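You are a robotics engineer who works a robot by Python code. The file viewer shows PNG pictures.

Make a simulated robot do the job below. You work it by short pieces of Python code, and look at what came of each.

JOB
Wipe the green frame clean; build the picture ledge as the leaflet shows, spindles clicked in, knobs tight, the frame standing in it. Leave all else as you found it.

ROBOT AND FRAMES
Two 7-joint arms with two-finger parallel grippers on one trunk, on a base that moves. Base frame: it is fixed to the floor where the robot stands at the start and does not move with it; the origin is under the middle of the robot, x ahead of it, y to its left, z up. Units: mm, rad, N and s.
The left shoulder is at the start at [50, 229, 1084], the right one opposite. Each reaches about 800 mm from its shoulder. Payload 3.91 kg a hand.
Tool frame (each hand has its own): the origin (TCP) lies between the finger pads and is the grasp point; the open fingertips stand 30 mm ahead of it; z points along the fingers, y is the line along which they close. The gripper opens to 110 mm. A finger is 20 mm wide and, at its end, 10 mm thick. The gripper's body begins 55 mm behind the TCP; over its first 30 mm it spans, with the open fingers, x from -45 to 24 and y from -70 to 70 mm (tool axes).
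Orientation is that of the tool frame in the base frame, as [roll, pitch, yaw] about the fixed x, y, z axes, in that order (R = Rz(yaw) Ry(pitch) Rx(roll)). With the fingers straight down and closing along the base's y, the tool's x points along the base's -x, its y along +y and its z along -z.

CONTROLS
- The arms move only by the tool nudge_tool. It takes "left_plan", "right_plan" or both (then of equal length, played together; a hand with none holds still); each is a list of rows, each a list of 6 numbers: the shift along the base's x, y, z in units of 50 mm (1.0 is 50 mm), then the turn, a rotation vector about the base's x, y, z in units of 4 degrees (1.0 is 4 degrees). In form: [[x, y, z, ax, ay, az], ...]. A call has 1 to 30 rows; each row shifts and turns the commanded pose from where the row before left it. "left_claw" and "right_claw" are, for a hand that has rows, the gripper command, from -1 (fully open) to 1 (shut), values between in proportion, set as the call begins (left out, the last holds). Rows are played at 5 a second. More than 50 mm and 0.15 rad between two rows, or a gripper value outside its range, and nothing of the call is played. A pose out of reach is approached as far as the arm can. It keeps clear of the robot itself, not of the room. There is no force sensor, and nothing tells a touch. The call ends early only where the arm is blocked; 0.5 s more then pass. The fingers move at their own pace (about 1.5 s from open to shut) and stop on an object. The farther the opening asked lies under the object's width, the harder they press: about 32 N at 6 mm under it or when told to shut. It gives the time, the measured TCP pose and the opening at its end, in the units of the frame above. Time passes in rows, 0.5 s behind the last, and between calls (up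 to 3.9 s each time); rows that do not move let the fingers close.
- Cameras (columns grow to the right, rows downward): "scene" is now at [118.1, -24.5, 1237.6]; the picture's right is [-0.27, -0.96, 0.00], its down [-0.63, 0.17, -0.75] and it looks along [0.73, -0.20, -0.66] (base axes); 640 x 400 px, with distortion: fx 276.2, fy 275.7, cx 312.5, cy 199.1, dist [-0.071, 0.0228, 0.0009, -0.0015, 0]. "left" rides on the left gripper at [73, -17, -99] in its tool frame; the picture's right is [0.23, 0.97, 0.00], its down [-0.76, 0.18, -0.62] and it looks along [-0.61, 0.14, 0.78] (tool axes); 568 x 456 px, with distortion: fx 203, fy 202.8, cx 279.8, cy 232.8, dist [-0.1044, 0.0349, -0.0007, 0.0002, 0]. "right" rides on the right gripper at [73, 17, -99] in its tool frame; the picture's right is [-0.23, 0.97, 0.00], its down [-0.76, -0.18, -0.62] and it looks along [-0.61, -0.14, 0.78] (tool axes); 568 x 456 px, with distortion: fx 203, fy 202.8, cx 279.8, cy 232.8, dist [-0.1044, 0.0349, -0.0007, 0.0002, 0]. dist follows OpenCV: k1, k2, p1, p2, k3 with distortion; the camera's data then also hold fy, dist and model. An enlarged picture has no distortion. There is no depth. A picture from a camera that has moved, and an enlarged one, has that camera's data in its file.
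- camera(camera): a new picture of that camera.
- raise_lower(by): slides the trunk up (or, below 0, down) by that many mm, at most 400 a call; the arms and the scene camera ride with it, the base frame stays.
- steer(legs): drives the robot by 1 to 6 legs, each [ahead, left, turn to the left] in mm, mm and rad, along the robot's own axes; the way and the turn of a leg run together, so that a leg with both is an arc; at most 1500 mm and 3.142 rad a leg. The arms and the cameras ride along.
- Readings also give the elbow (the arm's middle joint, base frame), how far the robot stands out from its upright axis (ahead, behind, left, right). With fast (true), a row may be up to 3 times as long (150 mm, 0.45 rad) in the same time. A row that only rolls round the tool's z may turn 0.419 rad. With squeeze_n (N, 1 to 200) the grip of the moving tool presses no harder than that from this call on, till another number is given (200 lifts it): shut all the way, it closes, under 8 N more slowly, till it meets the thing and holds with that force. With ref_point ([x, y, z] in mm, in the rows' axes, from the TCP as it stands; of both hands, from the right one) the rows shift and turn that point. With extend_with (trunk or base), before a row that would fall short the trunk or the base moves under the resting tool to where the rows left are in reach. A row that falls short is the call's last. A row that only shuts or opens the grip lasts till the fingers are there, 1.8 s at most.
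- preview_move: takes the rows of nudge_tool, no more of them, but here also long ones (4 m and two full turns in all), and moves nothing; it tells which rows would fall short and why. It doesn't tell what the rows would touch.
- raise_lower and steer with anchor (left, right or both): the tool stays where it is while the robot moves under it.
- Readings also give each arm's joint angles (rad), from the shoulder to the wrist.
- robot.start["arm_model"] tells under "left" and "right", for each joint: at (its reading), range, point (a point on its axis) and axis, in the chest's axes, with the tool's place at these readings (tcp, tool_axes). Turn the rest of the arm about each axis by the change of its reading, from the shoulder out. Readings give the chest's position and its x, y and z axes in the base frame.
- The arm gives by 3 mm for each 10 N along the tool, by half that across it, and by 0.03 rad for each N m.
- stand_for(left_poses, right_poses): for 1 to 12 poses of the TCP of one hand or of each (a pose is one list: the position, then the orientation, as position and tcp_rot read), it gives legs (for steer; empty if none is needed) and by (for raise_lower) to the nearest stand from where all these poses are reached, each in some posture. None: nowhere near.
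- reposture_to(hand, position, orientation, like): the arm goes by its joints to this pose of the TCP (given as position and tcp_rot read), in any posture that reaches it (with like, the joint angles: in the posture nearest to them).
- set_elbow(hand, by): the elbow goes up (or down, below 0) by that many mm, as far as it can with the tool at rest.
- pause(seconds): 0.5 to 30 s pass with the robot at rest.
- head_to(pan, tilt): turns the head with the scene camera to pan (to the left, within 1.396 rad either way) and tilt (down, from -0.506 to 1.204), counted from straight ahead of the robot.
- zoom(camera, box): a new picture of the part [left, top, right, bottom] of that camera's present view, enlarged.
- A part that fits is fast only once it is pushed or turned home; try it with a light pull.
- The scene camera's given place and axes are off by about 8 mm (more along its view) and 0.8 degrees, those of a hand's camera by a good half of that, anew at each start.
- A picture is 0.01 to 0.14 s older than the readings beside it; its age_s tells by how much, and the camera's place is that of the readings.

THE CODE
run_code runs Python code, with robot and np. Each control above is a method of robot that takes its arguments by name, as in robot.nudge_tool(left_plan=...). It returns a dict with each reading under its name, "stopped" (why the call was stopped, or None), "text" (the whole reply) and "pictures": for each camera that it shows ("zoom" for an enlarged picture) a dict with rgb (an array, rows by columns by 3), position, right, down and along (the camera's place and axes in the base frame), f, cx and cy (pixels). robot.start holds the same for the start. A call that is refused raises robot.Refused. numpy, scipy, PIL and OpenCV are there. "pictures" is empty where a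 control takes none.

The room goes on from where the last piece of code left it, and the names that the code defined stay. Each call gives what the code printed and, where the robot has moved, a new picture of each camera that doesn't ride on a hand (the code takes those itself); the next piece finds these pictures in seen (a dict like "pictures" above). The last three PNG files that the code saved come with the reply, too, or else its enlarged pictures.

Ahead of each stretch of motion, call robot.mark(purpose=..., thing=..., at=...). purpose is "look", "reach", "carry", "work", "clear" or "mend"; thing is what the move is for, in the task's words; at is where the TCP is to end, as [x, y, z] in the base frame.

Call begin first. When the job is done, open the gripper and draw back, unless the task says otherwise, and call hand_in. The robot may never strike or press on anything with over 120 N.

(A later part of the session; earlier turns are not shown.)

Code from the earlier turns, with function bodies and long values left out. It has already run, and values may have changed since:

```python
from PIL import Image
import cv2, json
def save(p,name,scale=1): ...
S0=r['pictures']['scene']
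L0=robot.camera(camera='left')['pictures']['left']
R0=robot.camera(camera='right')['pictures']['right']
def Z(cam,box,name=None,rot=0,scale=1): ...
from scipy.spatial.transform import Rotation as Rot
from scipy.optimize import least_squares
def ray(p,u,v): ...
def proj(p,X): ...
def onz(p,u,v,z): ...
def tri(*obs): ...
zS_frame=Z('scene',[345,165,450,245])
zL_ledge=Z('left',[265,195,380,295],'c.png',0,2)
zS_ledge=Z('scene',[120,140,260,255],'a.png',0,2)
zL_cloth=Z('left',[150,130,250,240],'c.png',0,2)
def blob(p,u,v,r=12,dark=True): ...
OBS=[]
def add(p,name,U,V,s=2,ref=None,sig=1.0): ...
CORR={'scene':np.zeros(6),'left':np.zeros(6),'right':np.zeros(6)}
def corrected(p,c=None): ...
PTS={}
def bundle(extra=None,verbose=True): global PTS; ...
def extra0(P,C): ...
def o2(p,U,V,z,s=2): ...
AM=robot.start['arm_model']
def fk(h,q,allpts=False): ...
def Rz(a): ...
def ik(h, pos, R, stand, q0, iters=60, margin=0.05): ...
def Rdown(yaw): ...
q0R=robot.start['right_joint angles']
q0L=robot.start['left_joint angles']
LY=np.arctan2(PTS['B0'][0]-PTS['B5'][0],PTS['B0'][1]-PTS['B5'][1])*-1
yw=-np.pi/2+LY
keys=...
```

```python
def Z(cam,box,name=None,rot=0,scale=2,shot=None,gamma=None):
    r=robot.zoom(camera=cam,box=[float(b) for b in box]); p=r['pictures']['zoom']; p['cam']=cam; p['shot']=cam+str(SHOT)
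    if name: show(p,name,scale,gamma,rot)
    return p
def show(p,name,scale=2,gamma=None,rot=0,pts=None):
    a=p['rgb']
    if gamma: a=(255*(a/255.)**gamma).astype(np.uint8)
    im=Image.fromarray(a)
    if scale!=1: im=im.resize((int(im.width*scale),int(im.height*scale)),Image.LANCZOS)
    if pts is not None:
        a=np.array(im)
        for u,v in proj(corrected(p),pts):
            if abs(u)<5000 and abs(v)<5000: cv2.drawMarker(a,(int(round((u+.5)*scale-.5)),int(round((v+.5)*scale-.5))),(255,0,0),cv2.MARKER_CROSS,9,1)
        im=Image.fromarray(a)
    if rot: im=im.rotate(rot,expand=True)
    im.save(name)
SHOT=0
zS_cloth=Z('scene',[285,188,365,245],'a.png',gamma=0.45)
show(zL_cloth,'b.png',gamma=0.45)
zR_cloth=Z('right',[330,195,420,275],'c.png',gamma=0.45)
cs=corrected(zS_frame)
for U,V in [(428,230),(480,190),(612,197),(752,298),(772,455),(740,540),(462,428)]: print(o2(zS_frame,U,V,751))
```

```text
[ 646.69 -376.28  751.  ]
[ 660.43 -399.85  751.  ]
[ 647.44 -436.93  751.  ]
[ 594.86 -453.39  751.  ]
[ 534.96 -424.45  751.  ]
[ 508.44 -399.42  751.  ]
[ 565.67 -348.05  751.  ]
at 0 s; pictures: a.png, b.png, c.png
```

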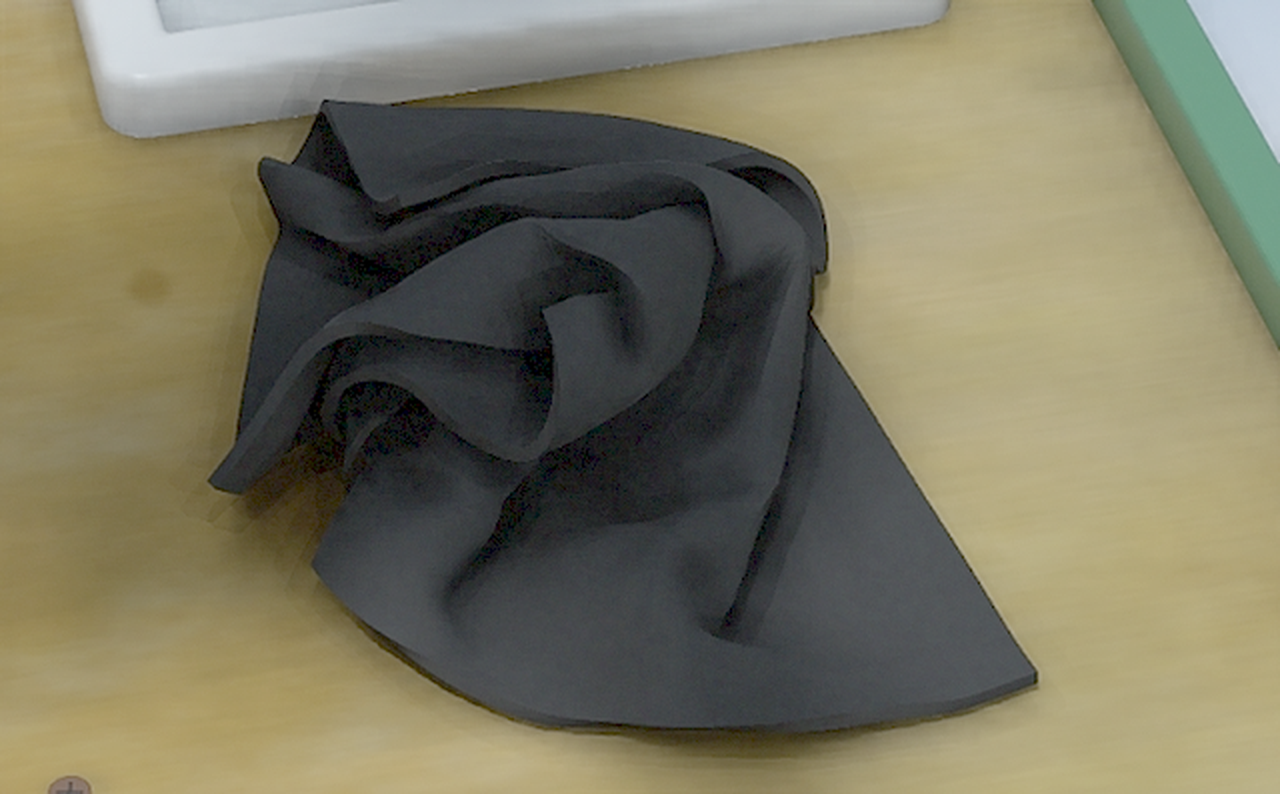

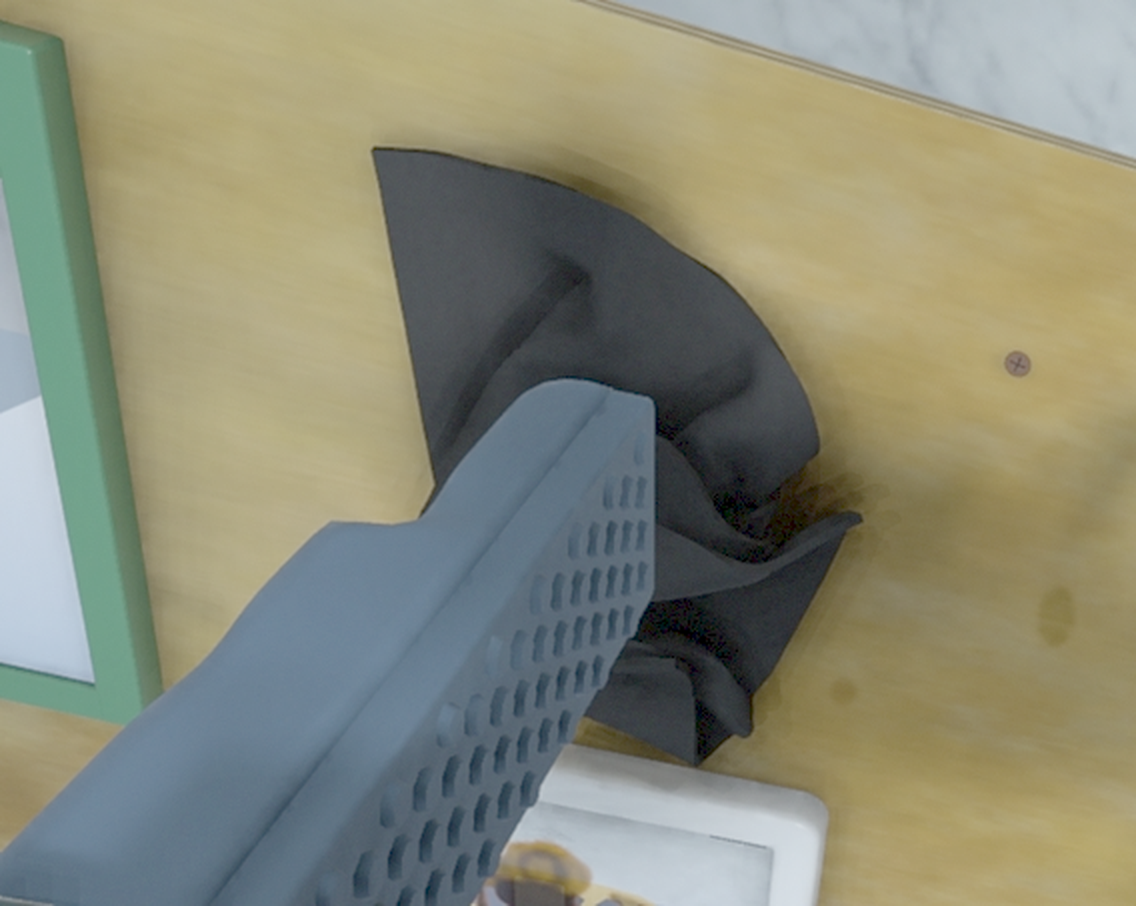

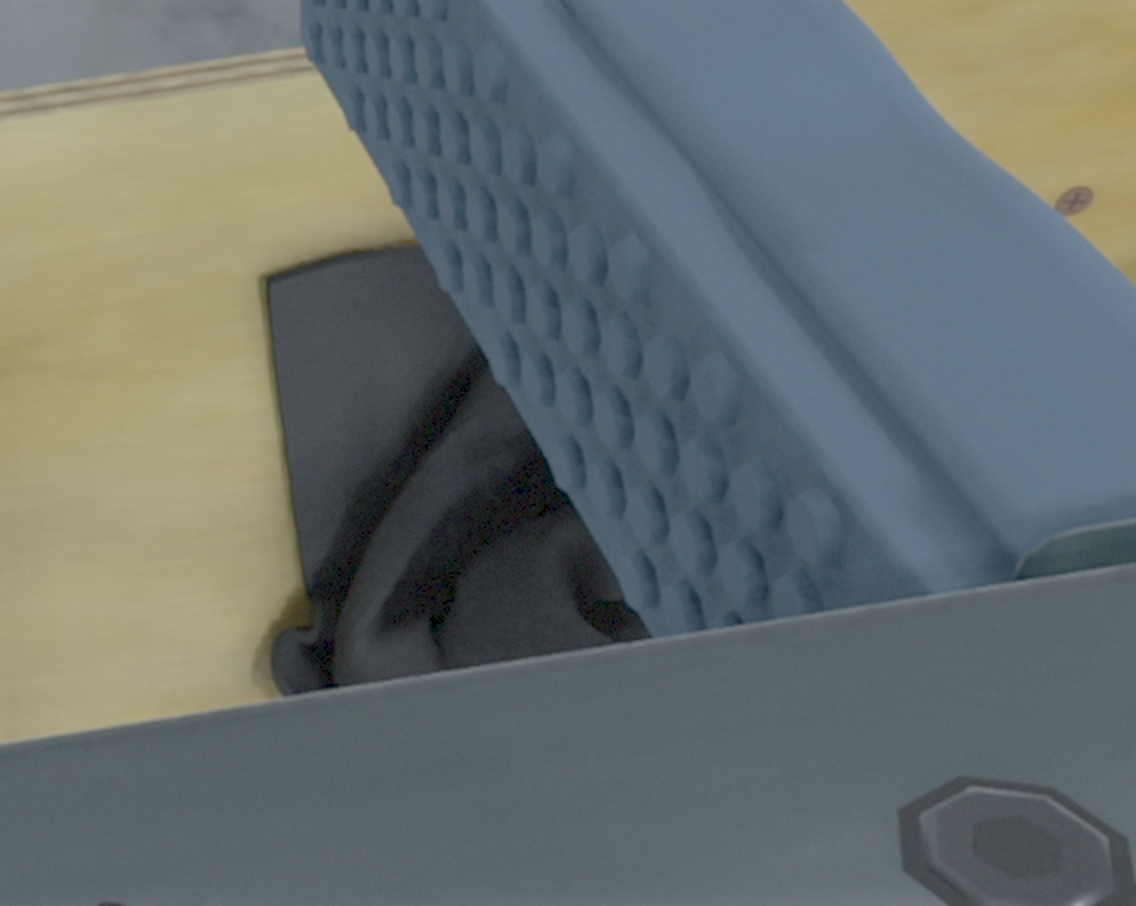

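```python
def T(*a): return tri(*[(corrected(p),(U+.5)/2-.5,(V+.5)/2-.5) for p,U,V in a])
print('screw',T((zS_cloth,70,792),(zL_cloth,1017,363),(zR_cloth,1074,201)))
print('corner',T((zS_cloth,1037,674),(zL_cloth,372,149),(zR_cloth,269,281)))
print('left tip',T((zS_cloth,210,482),(zL_cloth,861,518)))
print('far tip',T((zS_cloth,324,101),(zL_cloth,698,764)))
print('far tip2',T((zS_cloth,262,160),(zL_cloth,750,735)))
print('fold',T((zS_cloth,313,567),(zL_cloth,818,452)))
print('right',T((zS_cloth,827,268),(zR_cloth,285,630)))
print('ridge',T((zS_cloth,712,205),(zR_cloth,440,625)))
for z in (755,765,775): print(o2(zS_cloth,560,300,z))
print('white frame',o2(zS_cloth,135,136,741),o2(zS_cloth,945,20,741))
add(zS_cloth,'screw1',70,792,sig=2);add(zL_cloth,'screw1',1017,363);add(zR_cloth,'screw1',1074,201)
# robot feet
zz=Z('right',[220,0,568,130]); zl=Z('left',[170,0,480,150])
print('toe R',o2(zz,320,317,5),o2(zz,298,200,5),'toe L',o2(zz,565,243,5),o2(zl,630,218,5))
print('knee R',T((zz,378,461),(zl,275,193)),'knee L',T((zz,750,365),(zl,657,333)))
```

```text
screw (array([516.56, -79.72, 740.89]), [0.2, 0.2, 0.1])
corner (array([ 496.92, -245.66,  744.27]), [0.1, 0.2, 0.2])
left tip (array([ 563.08, -114.85,  759.65]), [0.3, 0.3])
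far tip (array([ 663.7 , -159.3 ,  755.02]), [0.3, 0.3])
far tip2 (array([ 646.5 , -142.95,  757.75]), [0.2, 0.2])
fold (array([ 554.94, -131.11,  741.81]), [0.2, 0.2])
right (array([ 600.61, -243.54,  746.97]), [0.2, 0.2])
ridge (array([ 587.42, -215.38,  773.44]), [5.9, 5.9])
[ 597.04 -188.78  755.  ]
[ 586.96 -185.51  765.  ]
[ 576.88 -182.24  775.  ]
white frame [ 678.69 -123.99  741.  ] [ 672.86 -295.56  741.  ]
toe R [  58.03 -162.55    5.  ] [ -37.36 -176.89    5.  ] toe L [ 62.93 120.59   5.  ] [ 69.9  129.71   5.  ]
knee R (array([ 206.75, -188.52,  401.01]), [2.3, 2.3]) knee L (array([213.13, 110.89, 400.97]), [0.5, 0.5])
at 0 s; pictures: 030_zoom.png, 031_zoom.png
```

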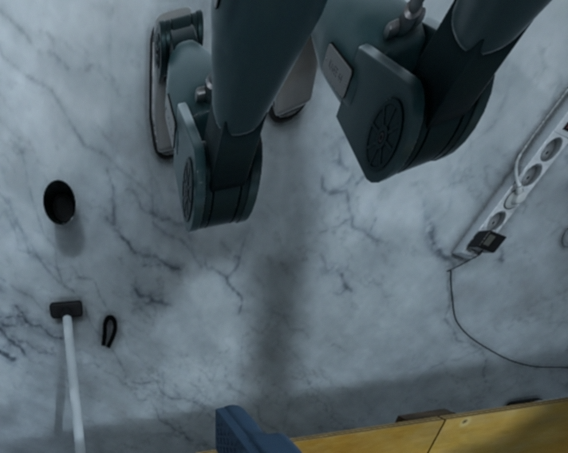

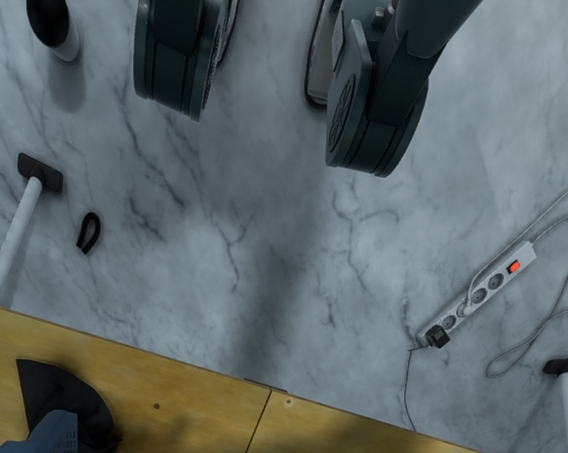

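```python
from scipy.interpolate import CubicSpline, PchipInterpolator
from scipy.spatial.transform import Slerp
ST=dict(robot.start)
LOG=[]
def upd(r):
    global SHOT
    ST.update({k:v for k,v in r.items() if k!='pictures'}); SHOT+=1
    if r.get('stopped'): print('STOPPED',r['stopped'])
    return r
def pose(h): return np.array(ST[h+'_position'],float),Rot.from_euler('xyz',ST[h+'_tcp_rot']).as_matrix()
def stand():
    c=ST['chest position'];a=np.array(ST['chest axes']);return (c[0],c[1],np.arctan2(a[0][1],a[0][0]),c[2])
def state(hs=('left','right')):
    for h in hs: print(h,ST[h+'_position'],ST[h+'_tcp_rot'],'w',ST[h+'_width'],'q',ST[h+'_joint angles'],'el',ST[h+'_elbow'])
    print('t',ST['time_s'],'chest',ST['chest position'],ST['robot x, y, heading'])
def leg_to(x,y,th):
    x0,y0,t0=stand()[:3]
    d=Rz(-t0)[:2,:2]@np.array([x-x0,y-y0]);a=th-t0
    if abs(a)>1e-4: d=np.linalg.solve(np.array([[np.sin(a),-(1-np.cos(a))],[1-np.cos(a),np.sin(a)]])/a,d)
    return [float(d[0]),float(d[1]),float(a)]
def Rside(az,el,camup=True):
    # fingers point to azimuth az, el below the horizon; camera above
    z=np.array([np.cos(az)*np.cos(el),np.sin(az)*np.cos(el),-np.sin(el)])
    x=np.array([np.cos(az)*np.sin(el),np.sin(az)*np.sin(el),np.cos(el)])
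    if not camup: x=-x
    return np.c_[x,np.cross(z,x),z]
FY=np.arctan2(PTS['gFR'][1]-PTS['gNR'][1],PTS['gFR'][0]-PTS['gNR'][0]);print(np.degrees(FY))
RLhold=Rside(-np.pi/2+FY,np.radians(30))
W=(190,-110,-0.1,1084)
print(ik('left',[565,-300,777],RLhold,W,q0L))
for p in ([590,-188,777],[660,-360,785],[660,-450,785],[510,-440,785]): print(ik('right',p,Rdown(FY),W,q0R)[:3])
robot.mark(purpose='reach',thing='cloth',at=[590,-188,777])
r=upd(robot.steer(legs=[leg_to(*W[:3])]));print(r['text'])
```

```text
-3.3546969307458303
(array([ 1.39,  0.2 , -2.06,  1.61, -1.21,  0.02, -0.59]), np.float64(0.004785750673144938), np.float64(2.1918438215499657e-05), array([[ 256.18,   48.79, 1084.  ],
       [ 262.61,  112.86, 1084.  ],
       [ 353.75,  121.84, 1067.96],
       [ 566.45,  125.43, 1020.63],
       [ 582.44,   42.74,  970.47],
       [ 574.64, -135.72,  871.97],
       [ 571.84, -183.3 ,  844.53]]))
(array([ 0.9 ,  0.32, -1.16,  1.76, -2.18,  1.82, -1.96]), np.float64(0.0006408056852966269), np.float64(6.001996790608697e-07))
(array([ 0.86,  0.58, -0.88,  1.59, -2.16,  1.79, -2.45]), np.float64(0.004662581935732395), np.float64(4.850039163978344e-06))
(array([ 0.81,  0.72, -0.75,  1.53, -2.14,  1.77, -2.67]), np.float64(0.07053151887335593), np.float64(0.00011699683193118283))
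(array([ 0.46,  1.11, -0.68,  2.14, -2.01,  1.66, -2.37]), np.float64(0.03168900560525027), np.float64(5.557750758937048e-05))
STOPPED stopped in leg 1: the robot was blocked (the scanner: something stands in the base's way); the commanded pose is now the measured one
time_s: 5.9
left_position: [559.3, -165.0, 1064.3]
left_tcp_rot: [-3.141, 0.001, 3.062]
left_width: 109.9
left_joint angles: [2.068, 0.103, -1.646, 1.431, -1.079, 1.618, -1.817]
left_elbow: [493.0, 126.8, 1231.7]
right_position: [390.1, -473.3, 1031.8]
right_tcp_rot: [3.141, 0.0, 3.063]
right_width: 109.9
right_joint angles: [0.717, 1.672, -0.204, 2.271, -1.164, 1.904, -2.419]
right_elbow: [155.9, -629.7, 1116.0]
trunk travel left (down, up): [-304.0, 199.0]
robot x, y, heading: [147.2, -83.1, -0.077]
stands out: [459.0, 295.0, 297.0, 604.0]
chest position: [150.2, -85.9, 1084.2]
chest axes: [[0.9969, -0.0788, 0.0], [0.0788, 0.9969, 0.0], [0.0, 0.0, 1.0]]
head pan, tilt: [-0.269, 0.719]
stopped in leg 1: the robot was blocked (the scanner: something stands in the base's way); the commanded pose is now the measured one
at 6 s; pictures: scene
```

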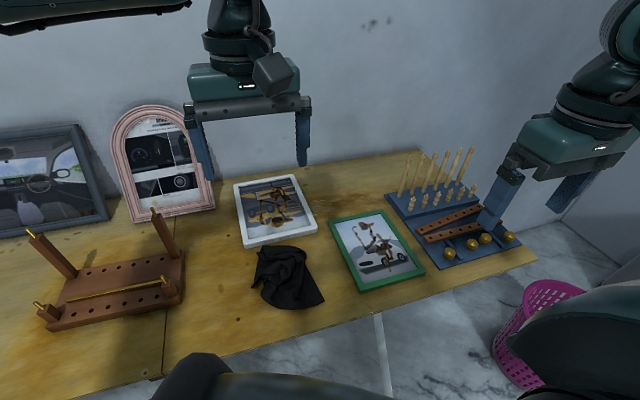

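```python
def C(cam,name=None,scale=2,gamma=None):
    p=robot.camera(camera=cam)['pictures'][cam];p['cam']=cam;p['shot']=cam+str(SHOT)
    if name: show(p,name,scale,gamma)
    return p
L1=C('left','a.png');R1=C('right','b.png')
def pl(pos,R): return [float(v) for v in np.r_[pos,Rot.from_matrix(R).as_euler('xyz')]]
for ks in (['T5','T0','B0','kBL'],['T5'],['B0'],['T0','B5hi'],['T0','B0'],['T5','B5hi'],['S5','F0']):
    r=robot.stand_for(right_poses=[pl(keys[k][0],Rdown(keys[k][1])) for k in ks]);print(ks,r['text'])
```

```text
['T5', 'T0', 'B0', 'kBL'] legs: None
by: None
['T5'] legs: [[150.0, 0.0, 0.0]]
by: 0.0
['B0'] legs: [[150.0, 225.0, 0.0]]
by: 0.0
['T0', 'B5hi'] legs: [[75.0, 75.0, 0.0], [0.0, 0.0, 0.524]]
by: 0.0
['T0', 'B0'] legs: [[150.0, 150.0, 0.0]]
by: 0.0
['T5', 'B5hi'] legs: None
by: None
['S5', 'F0'] legs: None
by: None
at 6 s; pictures: scene, a.png, b.png
```

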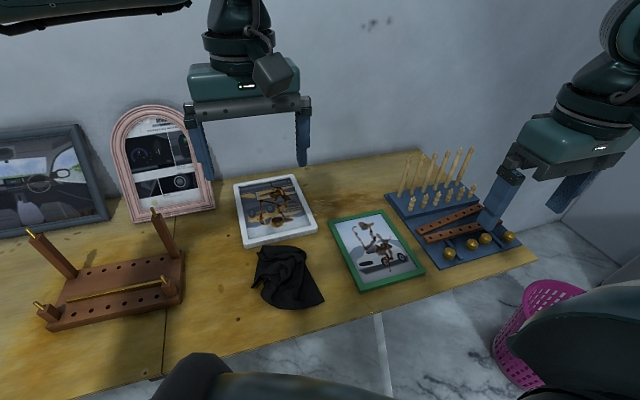

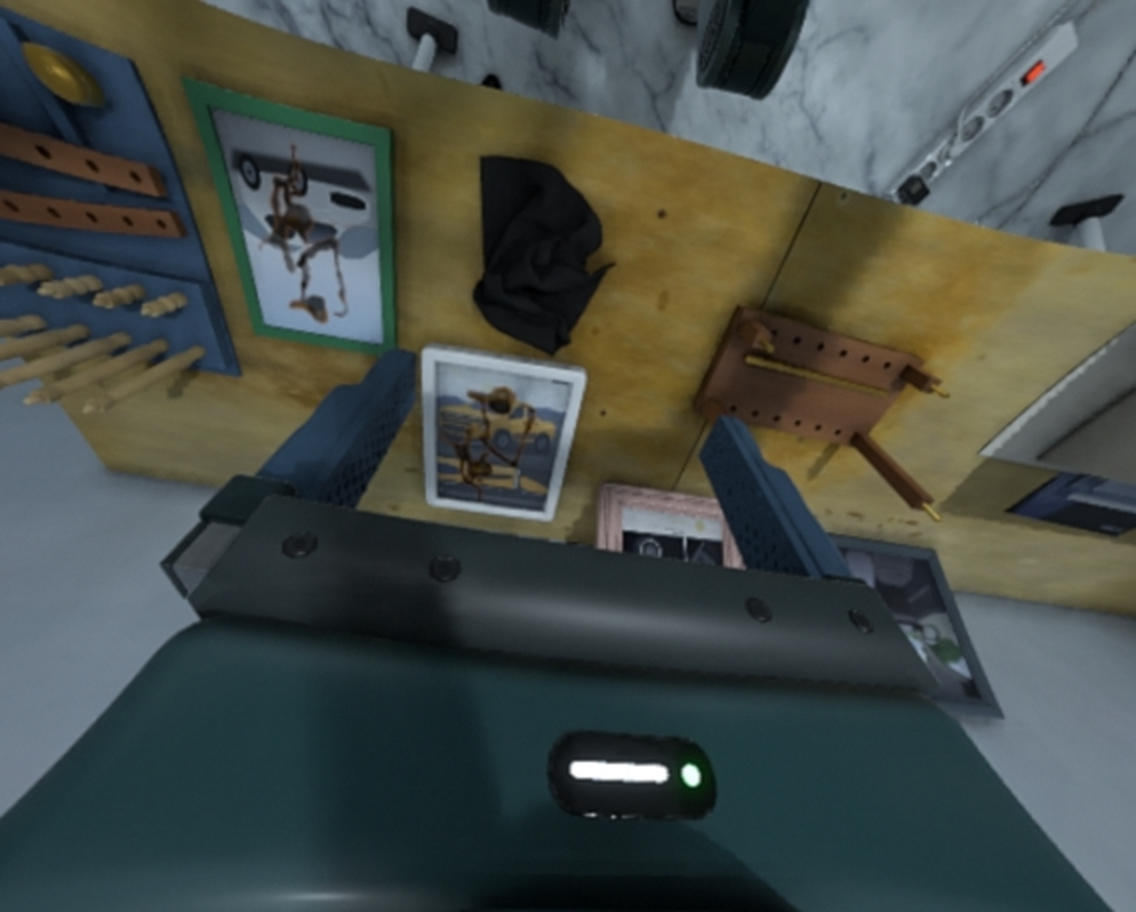

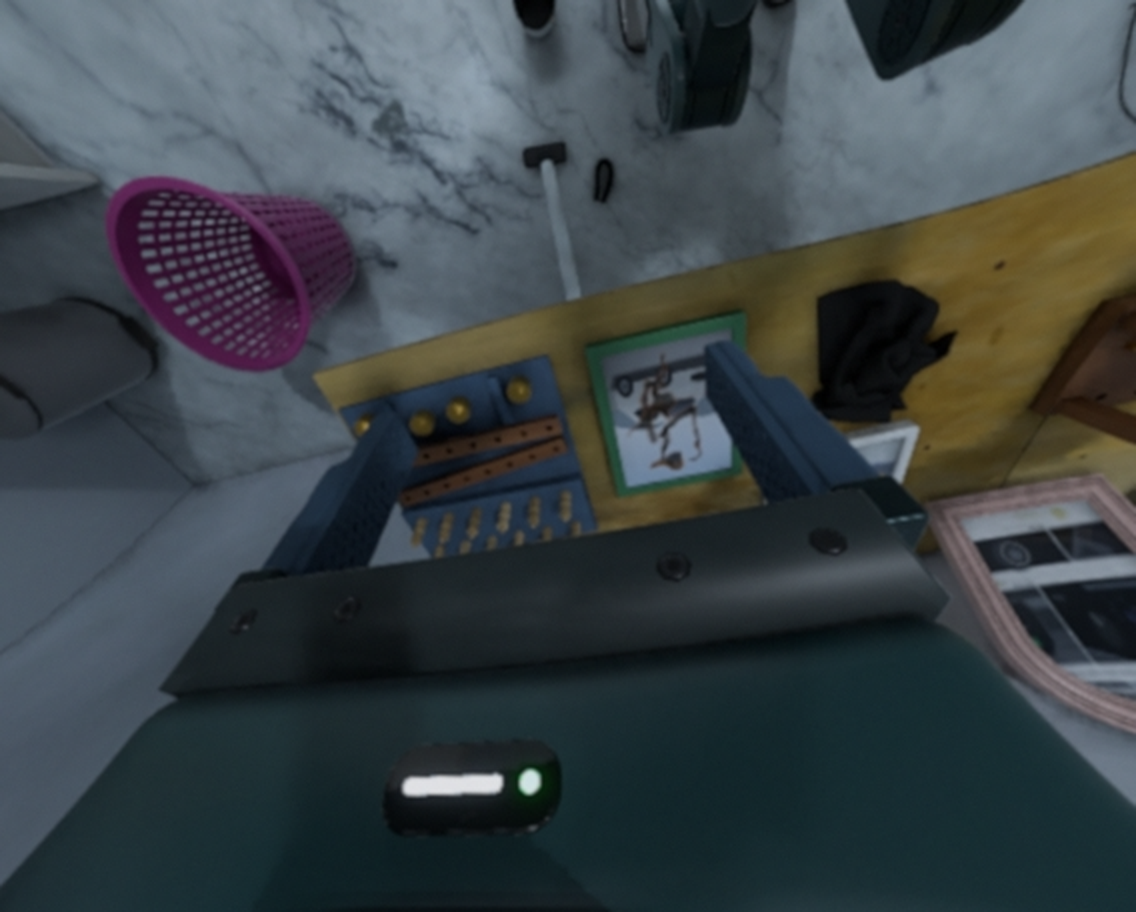

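```python
LAST={}
def ZW(cam,pts,pad=8,name=None,mark=None,gamma=None,minsize=0):
    # zoom on world points
    if cam not in LAST or LAST[cam]['shot']!=cam+str(SHOT): LAST[cam]=C(cam)
    p=LAST[cam];uv=proj(corrected(p),np.array(pts));H,W_=p['rgb'].shape[:2]
    lo=uv.min(0)-pad;hi=uv.max(0)+pad;c=(lo+hi)/2;hs=np.maximum((hi-lo)/2,minsize/2)
    box=[max(0,c[0]-hs[0]),max(0,c[1]-hs[1]),min(W_,c[0]+hs[0]),min(H,c[1]+hs[1])]
    z=Z(cam,[round(b) for b in box]);z['pose']={h:pose(h) for h in ('left','right')}
    if name: show(z,name,2,gamma,pts=mark)
    return z
def findhole(p,X,dia=8.3,tol=2.5):
    q=corrected(p);uv=proj(q,X)[0];dep=(X-q['position'])@q['along'];s=p['f']/dep
    H,W_=p['rgb'].shape[:2];r=int(dia*s*0.5*1.9+3)
    if not(r<uv[0]<W_-r and r<uv[1]<H-r): return None
    u,v=blob(p,uv[0],uv[1],r)
    if (u,v)==(uv[0],uv[1]): return None
    # compare with expected ellipse
    th=np.linspace(0,2*np.pi,24,endpoint=False);ring=lambda d:proj(q,X+np.c_[np.cos(th),np.sin(th),0*th]*d/2)-uv+[u,v]
    g=cv2.cvtColor(p['rgb'],cv2.COLOR_RGB2GRAY).astype(float)
    smp=lambda P:g[np.clip(P[:,1].round().astype(int),0,H-1),np.clip(P[:,0].round().astype(int),0,W_-1)]
    a,b=smp(ring(dia*.6)),smp(ring(dia*1.45))
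    if np.percentile(b,8)<np.percentile(a,85)+3 or np.hypot(u-uv[0],v-uv[1])>tol*s: return None
    return u,v
def auto(p,names,dia=8.3,tol=2.5,sig=0.5):
    got=[]
    for n in names:
        f=findhole(p,PTS[n],dia,tol)
        if f: OBS.append((p,n,f[0],f[1],sig));got.append(n)
    print(p['shot'],got);return got
HB=[f'B{i}' for i in range(6)];HF=[f'F{i}' for i in range(6)]
RAn=[f'RA{i}' for i in range(7)];RNn=[f'RN{i}' for i in range(5)]
P_=lambda ns:np.array([PTS[n] for n in ns])
z1=ZW('left',np.r_[P_(HB+HF),[[704,229,906],[613,235,820],[598,31,820]]],10,'a.png',P_(HB+HF));auto(z1,HB+HF)
z2=ZW('scene',np.r_[P_(HB+HF),[[704,229,906],[613,235,820],[689,25,906]]],10,'b.png',P_(HB+HF));auto(z2,HB+HF)
z3=ZW('right',np.r_[P_(RAn+RNn),[[490,-745,760],[490,-520,760],[640,-735,808]]],10,'c.png',P_(RAn+RNn));auto(z3,RAn+RNn,7.5)
z4=ZW('left',P_(RAn[:4]+RNn[:4]),10);auto(z4,RAn+RNn,7.5)
z5=ZW('scene',P_(RAn+RNn),10);auto(z5,RAn+RNn,7.5)
s=bundle(extra0)
for n in ['B0','B5','F0','F5','pinBR','pinFR','RA0','RN0','T0','S0','gNL','screw1']: print(n,PTS[n])
```

```text
left1 []
scene1 []
right1 ['RA0', 'RA1', 'RA2', 'RA3', 'RA4', 'RA5', 'RA6', 'RN0', 'RN1', 'RN2', 'RN3', 'RN4']
left1 ['RA0']
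scene1 ['RA0', 'RA1', 'RA2', 'RA3', 'RA4', 'RA5', 'RA6', 'RN0', 'RN1', 'RN2', 'RN3', 'RN4']
scene [  7.99   0.01 -15.  ] [-0.25  0.6  -0.48]
left [-0.49  0.17  0.25] [-0.02 -0.65  0.29]
right [ 4.31 -0.8   1.64] [-0.07  0.15  0.18]
rms 0.43060524447605175
  out scene0 giNL [-2.56  0.33]
B0 [697.57 193.97 765.72]
B5 [687.08  50.57 765.7 ]
F0 [607.64 200.51 765.72]
F5 [596.97  56.99 765.66]
pinBR [683.58  21.14 908.85]
pinFR [594.43  28.06 824.59]
RA0 [ 577.33 -531.46  760.56]
RN0 [ 543.34 -527.19  768.83]
T0 [ 693.67 -539.72  896.68]
S0 [ 639.7  -537.06  812.63]
gNL [ 483.84 -316.25  757.76]
screw1 [513.03 -81.13 745.92]
at 6 s; pictures: a.png, b.png, c.png
```

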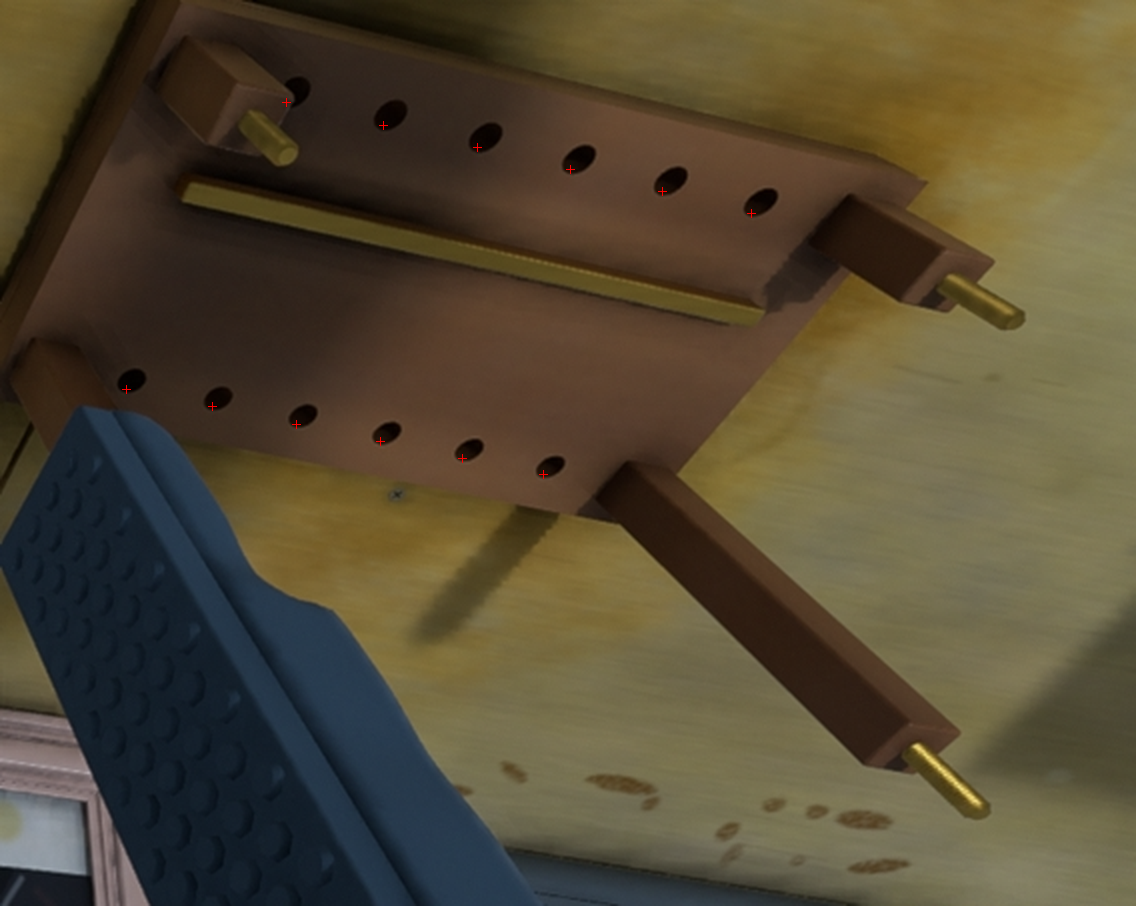

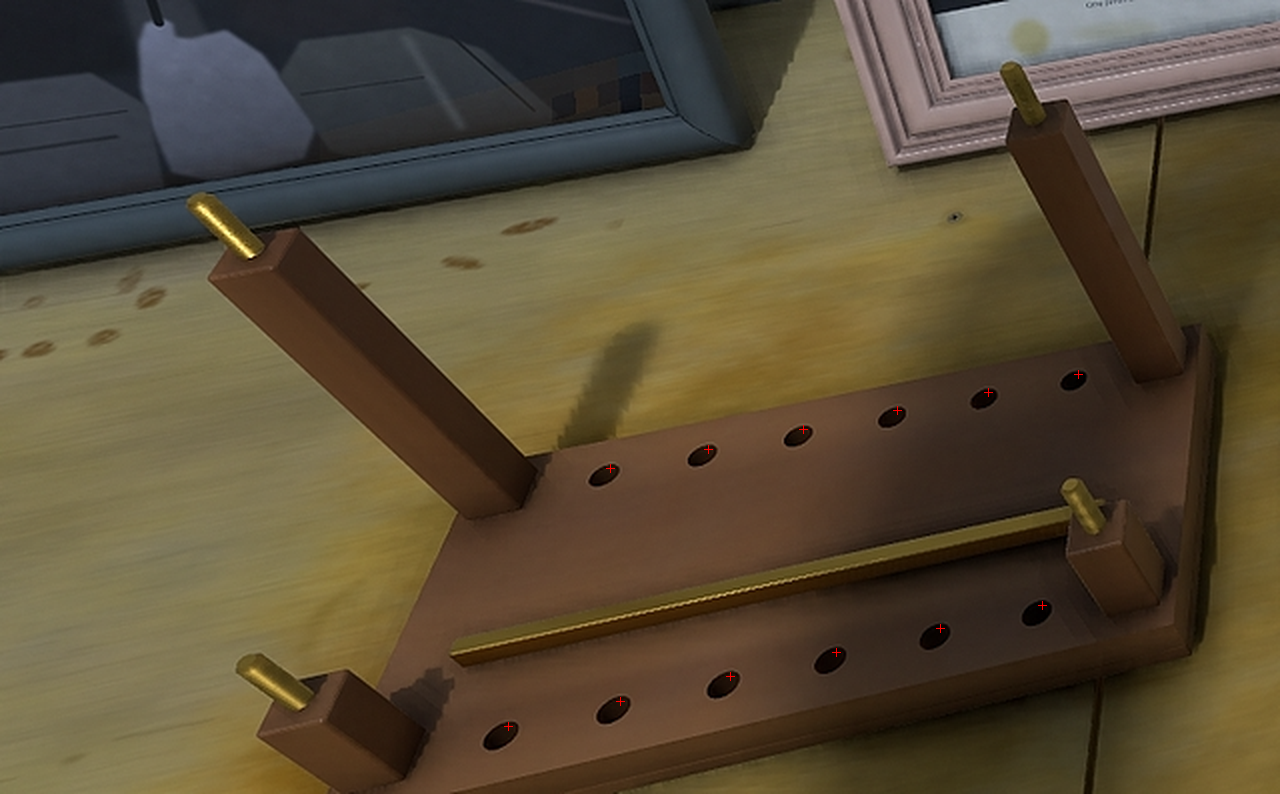

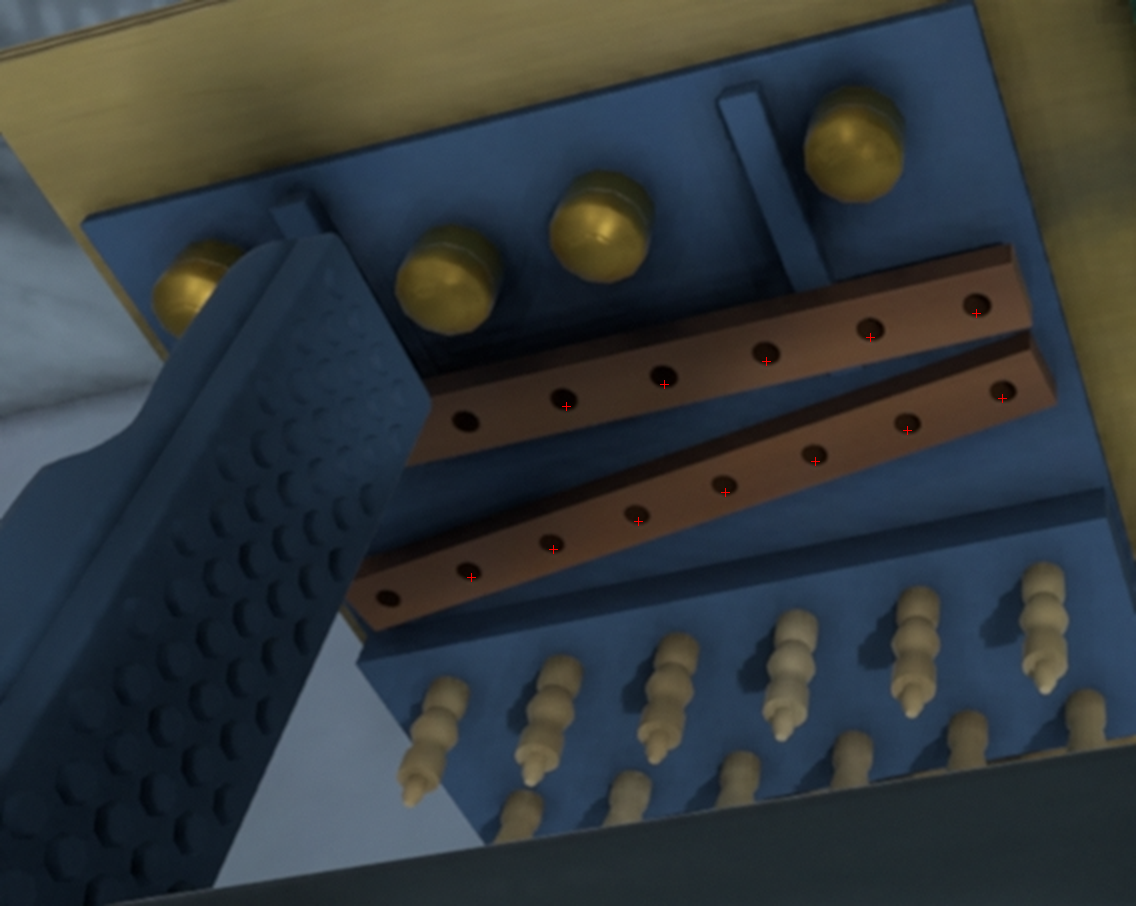

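```python
from scipy.sparse import lil_matrix
from collections import defaultdict
for i,(U,V) in zip([4,3,2,1,0],[(390,115),(485,137),(578,159),(670,181),(760,202)]): add(z1,f'F{i}',U,V,ref=13)
for i,(U,V) in zip([5,4,3,2,1,0],[(131,381),(218,399),(303,416),(386,433),(469,450),(550,467)]): add(z1,f'B{i}',U,V,ref=12)
for i,(U,V) in enumerate([(603,475),(702,455),(797,435),(892,417),(984,398),(1073,380)]): add(z2,f'B{i}',U,V,ref=12)
for i,(U,V) in enumerate([(500,735),(613,709),(723,684),(830,660),(934,636),(1036,612)]): add(z2,f'F{i}',U,V,ref=14)
add(z1,'pinFR',287,154,sig=1.5);add(z2,'pinFR',1071,486,sig=1.5);add(z2,'pinBR',1009,66,sig=1.5)
add(z1,'pinFL',1016,321,sig=1.5);add(z2,'pinFL',246,661,sig=1.5);add(zS_ledge,'pinFL',261,527,sig=1.5)
add(z1,'pinBL',982,811,sig=1.5);add(z2,'pinBL',196,199,sig=1.5);add(zS_ledge,'pinBL',232,150,sig=1.5)
add(z1,'screw2',397,494);add(z2,'screw2',954,217);add(zS_ledge,'screw2',739,297);add(zL_ledge,'screw2',358,692)
for i,(U,V) in enumerate([(1046,690),(912,713),(782,736),(655,759),(532,782),(411,802)]): add(z3,f'S{i}',U,V,sig=1.5)
add(z3,'RA7',388,599,ref=10);add(z3,'RN5',466,421,ref=11);add(z3,'trayNL',973,4)
STANDS=[0,1]   # SHOT numbers at which a new stand begins
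def shotno(p): return int(''.join(ch for ch in p['shot'] if ch.isdigit()))
def standno(p): return int(np.searchsorted(STANDS,shotno(p),side='right')-1)
SHOTC={};STC={}
def corrected(p,c=None,sc=None,st=None):
    c=CORR[p['cam']] if c is None else c
    sc=SHOTC.get(p['shot'],np.zeros(6)) if sc is None else sc
    st=STC.get(standno(p),np.zeros(3)) if st is None else st
    if '_R' not in p:
        Rm=np.array([p['right'],p['down'],p['along']],float).T
        U_,_,Vt=np.linalg.svd(Rm);p['_R']=U_@Vt
    Rm=p['_R'];c=c+sc
    R2=Rm@cv2.Rodrigues(c[3:])[0];pos=np.array(p['position'])+Rm@c[:3]
    ca,sa=np.cos(st[2]),np.sin(st[2]);Rs=np.array([[ca,-sa,0],[sa,ca,0],[0,0,1]]);o=np.array([150,-80,0.])
    q=dict(p);q['position']=Rs@(pos-o)+o+[st[0],st[1],0];q['right'],q['down'],q['along']=(Rs@R2).T
    return q
STSIG=np.array([2,2,.004])
def bundle(extra=None,verbose=True,extradeps=None):
    by=defaultdict(list)
    for o in OBS: by[o[1]].append(o)
    names=[n for n in by if len({o[0]['shot'] for o in by[n]})>1]
    X0=np.array([tri(*[(corrected(o[0]),o[2],o[3]) for o in by[n]])[0] for n in names])
    idx={n:i for i,n in enumerate(names)}
    groups=defaultdict(list)
    for o in OBS:
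        if o[1] in idx: groups[id(o[0])].append(o)
    G=[(g[0][0],np.array([idx[o[1]] for o in g]),np.array([[o[2],o[3]] for o in g]),np.array([o[4] for o in g]),g) for g in groups.values()]
    cams=['scene','left','right'];shots=sorted({g[0]['shot'] for g in G});ns=len(STANDS)-1
    pri={'scene':np.r_[5,5,8,[np.radians(.5)]*3],'left':np.r_[3,3,4.5,[np.radians(.3)]*3],'right':np.r_[3,3,4.5,[np.radians(.3)]*3]}
    ps=np.r_[.25,.25,.25,.0008,.0008,.0008]
    n1=18;n2=n1+6*len(shots);n3=n2+3*ns;si={s:i for i,s in enumerate(shots)}
    def unpack(x):
        Cc={c:x[6*i:6*i+6]*pri[c] for i,c in enumerate(cams)}
        Sh={s:x[n1+6*i:n1+6*i+6]*ps for s,i in si.items()}
        St={i:x[n2+3*i:n2+3*i+3]*STSIG for i in range(ns)};St[ns]=np.zeros(3)
        return Cc,Sh,St,x[n3:].reshape(-1,3)
    def gres(g,Cc,Sh,St,X):
        p,ii,uv,sg,_=g
        return ((proj(corrected(p,Cc[p['cam']],Sh[p['shot']],St[standno(p)]),X[ii])-uv)/sg[:,None]).ravel()
    def ex(X,Cc): return extra({n:X[i] for n,i in idx.items()},Cc) if extra else np.zeros(0)
    def res(x):
        Cc,Sh,St,X=unpack(x)
        return np.concatenate([x[:n3]]+[gres(g,Cc,Sh,St,X) for g in G]+[ex(X,Cc)])
    def jac(x):
        Cc,Sh,St,X=unpack(x);rows=[np.eye(n3,len(x))];h=1e-4
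        for g in G:
            p=g[0];r0=gres(g,Cc,Sh,St,X);J=np.zeros((len(r0),len(x)));ci=cams.index(p['cam']);k=standno(p)
            for j in range(6):
                d=np.zeros(6);d[j]=h*pri[p['cam']][j]
                col=(gres(g,{p['cam']:Cc[p['cam']]+d},Sh,St,X)-r0)/h
                J[:,6*ci+j]=col;J[:,n1+6*si[p['shot']]+j]=col*ps[j]/pri[p['cam']][j]
            if k<ns:
                for j in range(3):
                    d=np.zeros(3);d[j]=h*STSIG[j];J[:,n2+3*k+j]=(gres(g,Cc,Sh,{k:St[k]+d},X)-r0)/h
            for j in range(3):
                d=np.zeros(3);d[j]=h;col=(gres(g,Cc,Sh,St,X+d)-r0)/h
                J[np.arange(len(r0)),n3+3*np.repeat(g[1],2)+j]=col
            rows.append(J)
        e0=ex(X,Cc)
        if len(e0):
            J=np.zeros((len(e0),len(x)))
            for j in list(range(18))+list(range(n3,len(x))):
                y=x.copy();y[j]+=h
                J[:,j]=(ex(y[n3:].reshape(-1,3),{c:y[6*i:6*i+6]*pri[c] for i,c in enumerate(cams)})-e0)/h
            rows.append(J)
        return np.vstack(rows)
    x0=np.r_[np.concatenate([CORR[c]/pri[c] for c in cams]),np.zeros(n3-18),X0.ravel()]
    s=least_squares(res,x0,jac=jac,loss='soft_l1',f_scale=2,max_nfev=25)
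    Cc,Sh,St,X=unpack(s.x);CORR.update(Cc);SHOTC.update(Sh);STC.update(St)
    PTS.update({n:X[i] for n,i in idx.items()})
    sd=np.sqrt(np.diag(np.linalg.pinv(s.jac.T@s.jac)))
    global SD
    SD={n:sd[n3+3*i:n3+3*i+3] for n,i in idx.items()}
    if verbose:
        for i,c in enumerate(cams): print(c,CORR[c][:3],np.degrees(CORR[c][3:]),'sd',(sd[6*i:6*i+3]*pri[c][:3]))
        print('rms',np.sqrt(np.mean(s.fun**2)),'stands',{k:(v*[1,1,1000]).round(1).tolist() for k,v in St.items()})
        for g in G:
            e=gres(g,Cc,Sh,St,X).reshape(-1,2)
            for o,ee in zip(g[4],e):
                if np.linalg.norm(ee)>3: print('  out',g[0]['shot'],o[1],ee*o[4])
    return s
def extra0(P,C):
    r=[]
    zs=[P[n][2] for n in HB+HF if n in P]
    r+=list((np.array(zs)-np.mean(zs))/0.2)
    zs=[P[n][2] for n in ['gNR','gNL','gFR','giFR','giFL','giNL','giNR']]
    r+=list((np.array(zs)-np.mean(zs))/0.4)
    r.append((P['screw1'][2]-P['screw2'][2])/.5)
    r.append((np.linalg.norm(P['B0']-P['B5'])/5-np.linalg.norm(P['RA0']-P['RA6'])/6)/0.03)
    return np.array(r)
import time;t=time.time();s=bundle(extra0);print(time.time()-t)
for n in ['B0','B5','F0','F5','pinBR','pinFR','pinBL','pinFL','RA0','RN0','T0','S0','S5','gNL','gNR','gFR','wheel','screw1']: print(n,PTS[n],SD[n])
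```

```text
scene [ 10.8    1.17 -10.31] [-0.14  0.61 -0.86] sd [3.12 2.31 3.73]
left [-2.87 -1.84 -0.92] [ 0.25 -0.61 -0.  ] sd [2.87 2.38 3.17]
right [7.56 1.21 1.37] [ 0.02  0.11 -0.22] sd [3.83 2.17 3.08]
rms 7.0907893418063015 stands {0: [2.1, -2.4, -0.2], 1: [0.0, 0.0, 0.0]}
  out left0 screw2 [ 1.39 -2.84]
  out right0 screw1 [2.96 0.63]
  out left1 screw2 [-131.8    73.86]
  out scene1 screw2 [-0.58  2.98]
1.3732423782348633
B0 [687.01 182.68 772.16] [4.74 5.86 5.28]
B5 [677.85  42.71 772.25] [4.47 4.54 5.27]
F0 [599.02 188.73 772.24] [4.04 5.85 5.27]
F5 [589.82  48.82 772.26] [3.75 4.52 5.26]
pinBR [675.36  14.87 912.41] [4.6  4.34 4.09]
pinFR [587.45  20.64 830.15] [3.73 4.29 4.76]
pinBL [688.72 210.69 911.73] [4.81 6.16 4.17]
pinFL [600.69 216.53 829.58] [4.14 6.17 4.85]
RA0 [ 573.   -526.77  770.15] [3.5  4.47 5.25]
RN0 [ 539.85 -522.79  778.28] [3.29 4.41 5.17]
T0 [ 688.75 -535.41  902.09] [5.53 5.83 4.57]
S0 [ 636.54 -534.39  819.18] [4.13 4.67 4.89]
S5 [ 626.5  -720.46  819.47] [4.88 6.96 5.39]
gNL [ 480.46 -316.64  767.  ] [2.92 3.11 5.28]
gNR [ 473.4  -465.29  767.05] [2.94 3.99 5.28]
gFR [ 668.86 -476.27  767.02] [4.35 4.23 5.29]
wheel [ 523.36 -438.07  765.32] [3.18 3.82 5.35]
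screw1 [506.57 -87.43 756.78] [3.18 3.49 5.49]
at 6 s; pictures: none, as the robot has not moved
```

```python
OBS[:]=[o for o in OBS if not(o[0] is z1 and o[1]=='screw2')]
s=bundle(extra0)
for n in ['B0','B5','F0','F5','pinBR','pinFR','pinBL','pinFL','RA0','RN0','T0','S0','S5','gNL','gNR','gFR','wheel','screw1']: print(n,PTS[n],SD[n])
```

```text
scene [  8.65   2.8  -15.07] [-0.    0.51 -0.67] sd [2.65 2.26 3.53]
left [-0.71  0.86  0.51] [ 0.05 -0.57  0.1 ] sd [2.42 2.26 3.21]
right [3.08 0.23 2.34] [-0.1   0.23 -0.07] sd [2.75 2.11 3.14]
rms 0.3348589378244612 stands {0: [-1.1, 0.1, -0.1], 1: [0.0, 0.0, 0.0]}
B0 [696.57 195.16 764.34] [4.42 5.23 4.68]
B5 [686.82  51.48 764.34] [4.16 4.08 4.67]
F0 [606.19 201.28 764.35] [3.86 5.19 4.67]
F5 [596.44  57.68 764.29] [3.59 4.03 4.66]
pinBR [683.88  22.53 907.87] [4.31 3.91 3.81]
pinFR [593.96  28.76 823.32] [3.57 3.84 4.3 ]
pinBL [697.61 223.27 907.8 ] [4.49 5.48 3.89]
pinFL [607.69 229.57 823.28] [3.96 5.48 4.4 ]
RA0 [ 578.93 -532.37  760.18] [3.38 3.34 4.66]
RN0 [ 544.94 -528.32  768.39] [3.2  3.28 4.6 ]
T0 [ 697.22 -541.71  895.82] [5.32 5.04 4.33]
S0 [ 643.92 -540.37  810.66] [3.92 3.57 4.42]
S5 [ 633.52 -731.22  810.37] [4.76 5.66 5.01]
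gNL [ 484.36 -316.95  757.02] [2.88 2.42 4.68]
gNR [ 476.8  -469.16  756.99] [2.9  2.98 4.68]
gFR [ 677.69 -481.06  757.03] [4.08 3.25 4.69]
wheel [ 528.19 -441.46  755.22] [3.12 2.89 4.75]
screw1 [512.86 -81.16 744.61] [3.08 3.08 4.79]
at 6 s; pictures: none, as the robot has not moved
```

```python
def dense(wps,rad=40):
    P=[np.array(w[0],float) for w in wps];n=len(P)
    sl=Slerp(np.arange(n),Rot.from_matrix([w[1] for w in wps]))
    pts=[];ts=[];cur=0.0
    def lin(t):
        i=min(int(t),n-2);return P[i]+(P[i+1]-P[i])*(t-i)
    for i in range(1,n-1):
        l0,l1=np.linalg.norm(P[i]-P[i-1]),np.linalg.norm(P[i+1]-P[i])
        r_=wps[i][2] if len(wps[i])>2 else rad
        a=min(.5,r_/max(l0,1e-6));b=min(.5,r_/max(l1,1e-6))
        for t in np.linspace(cur,i-a,30,endpoint=False): pts.append(lin(t));ts.append(t)
        A,B=lin(i-a),lin(i+b)
        for u in np.linspace(0,1,20,endpoint=False):
            pts.append((1-u)**2*A+2*u*(1-u)*P[i]+u*u*B);ts.append((1-u)**2*(i-a)+2*u*(1-u)*i+u*u*(i+b))
        cur=i+b
    for t in np.linspace(cur,n-1,40): pts.append(lin(t));ts.append(t)
    return np.array(pts),sl(np.clip(ts,0,n-1))
def plan(wps,v=42,w=0.125,N=None,rad=40):
    P,R=dense(wps,rad)
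    ds=np.maximum(np.linalg.norm(np.diff(P,axis=0),axis=1)/v,(R[1:]*R[:-1].inv()).magnitude()/w)+1e-9
    s=np.r_[0,np.cumsum(ds)];ramp=min(2.0,max(s[-1],.5))
    n=max(1,int(np.ceil(s[-1]+ramp*(s[-1]>.6))))
    if N is None: return n
    t=np.linspace(0,N,2001);ra=min(2.0,N/2);vel=np.minimum(1,np.minimum(t,N-t)/ra)
    u=np.r_[0,np.cumsum((vel[1:]+vel[:-1])/2)];u=u/u[-1]*s[-1]
    sk=np.interp(np.arange(N+1),t,u)
    Pk=np.c_[[np.interp(sk,s,P[:,j]) for j in range(3)]].T
    Rk=Slerp(s,R)(np.clip(sk,0,s[-1]))
    return np.c_[np.diff(Pk,axis=0)/50,np.degrees((Rk[1:]*Rk[:-1].inv()).as_rotvec())/4]
CMD={}
def sync(*hs):
    for h in hs or ('left','right'): CMD[h]=pose(h)
def claw(width): return float(np.clip(1-2*width/110,-1,1))
def play(rows,**kw):
    args={h+'_plan':np.asarray(r_).tolist() for h,r_ in rows.items()}
    r=upd(robot.nudge_tool(**args,**kw))
    for h,rr in rows.items():
        if r['stopped']: sync(h);continue
        p,R=CMD[h]
        for x in np.asarray(rr): p=p+x[:3]*50;R=Rot.from_rotvec(np.radians(x[3:]*4)).as_matrix()@R
        CMD[h]=(p,R)
    return r
def err(h):
    p,R=pose(h);return np.r_[p-CMD[h][0],1000*Rot.from_matrix(R@CMD[h][1].T).as_rotvec()]
def go(left=None,right=None,v=42,w=0.125,lw=None,rw=None,rad=40,minrows=1,preview=False,quiet=False,**kw):
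    W_={h:[CMD[h]]+[(np.array(x[0],float),CMD[h][1] if x[1] is None else x[1],*x[2:]) for x in wp] for h,wp in (('left',left),('right',right)) if wp is not None}
    N=max([plan(wp,v,w,None,rad) for wp in W_.values()]+[minrows])
    rows={h:plan(wp,v,w,N,rad) for h,wp in W_.items()}
    if preview:
        print(N,robot.preview_move(**{h+'_plan':r_[:30].tolist() for h,r_ in rows.items()})['text']);return
    if lw is not None: kw['left_claw']=claw(lw)
    if rw is not None: kw['right_claw']=claw(rw)
    for k in range(0,N,30):
        r=play({h:r_[k:k+30] for h,r_ in rows.items()},**kw)
        if r['stopped']: break
    if not quiet:
        for h in rows: print(h,'N',N,ST[h+'_position'],'err',err(h),'w',ST[h+'_width'])
    return r
def rel(h,d,**kw): return go(**{h:[(CMD[h][0]+np.array(d,float),None)]},**kw)
def mark(purpose,thing,at): robot.mark(purpose=purpose,thing=thing,at=[float(x) for x in at])
sync()
print(o2(zS_cloth,560,300,769))
Lwait=np.array([535,-120,900.]);Rpre=np.array([584,-188,880.])
go(left=[([520,10,930],Rside(-np.pi/2+FY,np.radians(45)))],right=[(Rpre,Rdown(FY))],preview=True)
print(ik('left',[520,10,930],Rside(-np.pi/2+FY,np.radians(45)),stand(),q0L))
print(ik('left',[565,-300,780],RLhold,stand(),q0L))
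```

```text
[ 582.1  -185.92  769.  ]
16 every row is in reach
(array([ 1.77,  1.16, -1.87,  2.21, -1.06,  0.78, -0.76]), np.float64(0.005063955042637031), np.float64(5.376897190326751e-06), array([[ 213.01,   74.25, 1084.2 ],
       [ 218.09,  138.45, 1084.2 ],
       [ 261.4 ,  220.4 , 1091.51],
       [ 380.1 ,  402.57, 1106.17],
       [ 439.64,  325.88, 1092.72],
       [ 527.85,  144.14, 1064.33],
       [ 525.57,  105.27, 1025.48]]))
(array([ 1.24,  0.14, -1.82,  1.38, -1.07,  0.27, -0.87]), np.float64(0.0014992406288449201), np.float64(6.081836934210619e-06), array([[ 213.01,   74.25, 1084.2 ],
       [ 218.09,  138.45, 1084.2 ],
       [ 306.06,  144.23, 1054.66],
       [ 510.74,  138.58,  980.07],
       [ 543.94,   54.16,  942.92],
       [ 574.61, -135.72,  874.97],
       [ 571.83, -183.3 ,  847.53]]))
at 6 s; pictures: scene
```

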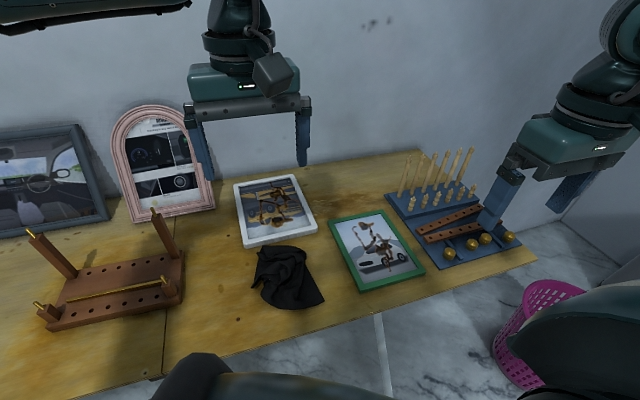

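```python
mark('reach','cloth',[584,-188,781])
go(left=[([520,-45,915],Rside(-np.pi/2+FY,np.radians(45)))],right=[([584,-188,870],Rdown(FY))],lw=70,rw=104)
state()
R2=C('right','a.png',gamma=.6);L2=C('left','b.png')
```

```text
left N 16 [520.6, -45.0, 913.2] err [ 0.6   0.   -1.8  -2.33  4.8  -3.32] w 70.0
right N 16 [585.0, -186.8, 870.3] err [ 1.    1.2   0.3  -0.35  4.03 -5.04] w 104.1
left [520.6, -45.0, 913.2] [3.135, -0.788, -1.628] w 70.0 q [1.775, 0.96, -1.925, 2.185, -1.164, 0.639, -0.588] el [426.9, 359.9, 1109.7]
right [585.0, -186.8, 870.3] [-3.141, -0.004, 3.078] w 104.1 q [1.349, 0.438, -1.361, 1.737, -1.747, 1.716, -1.895] el [452.0, -456.3, 1022.0]
t 9.5 chest [150.6, -87.3, 1080.4] [147.2, -83.1, -0.077]
at 10 s; pictures: scene, a.png, b.png
```

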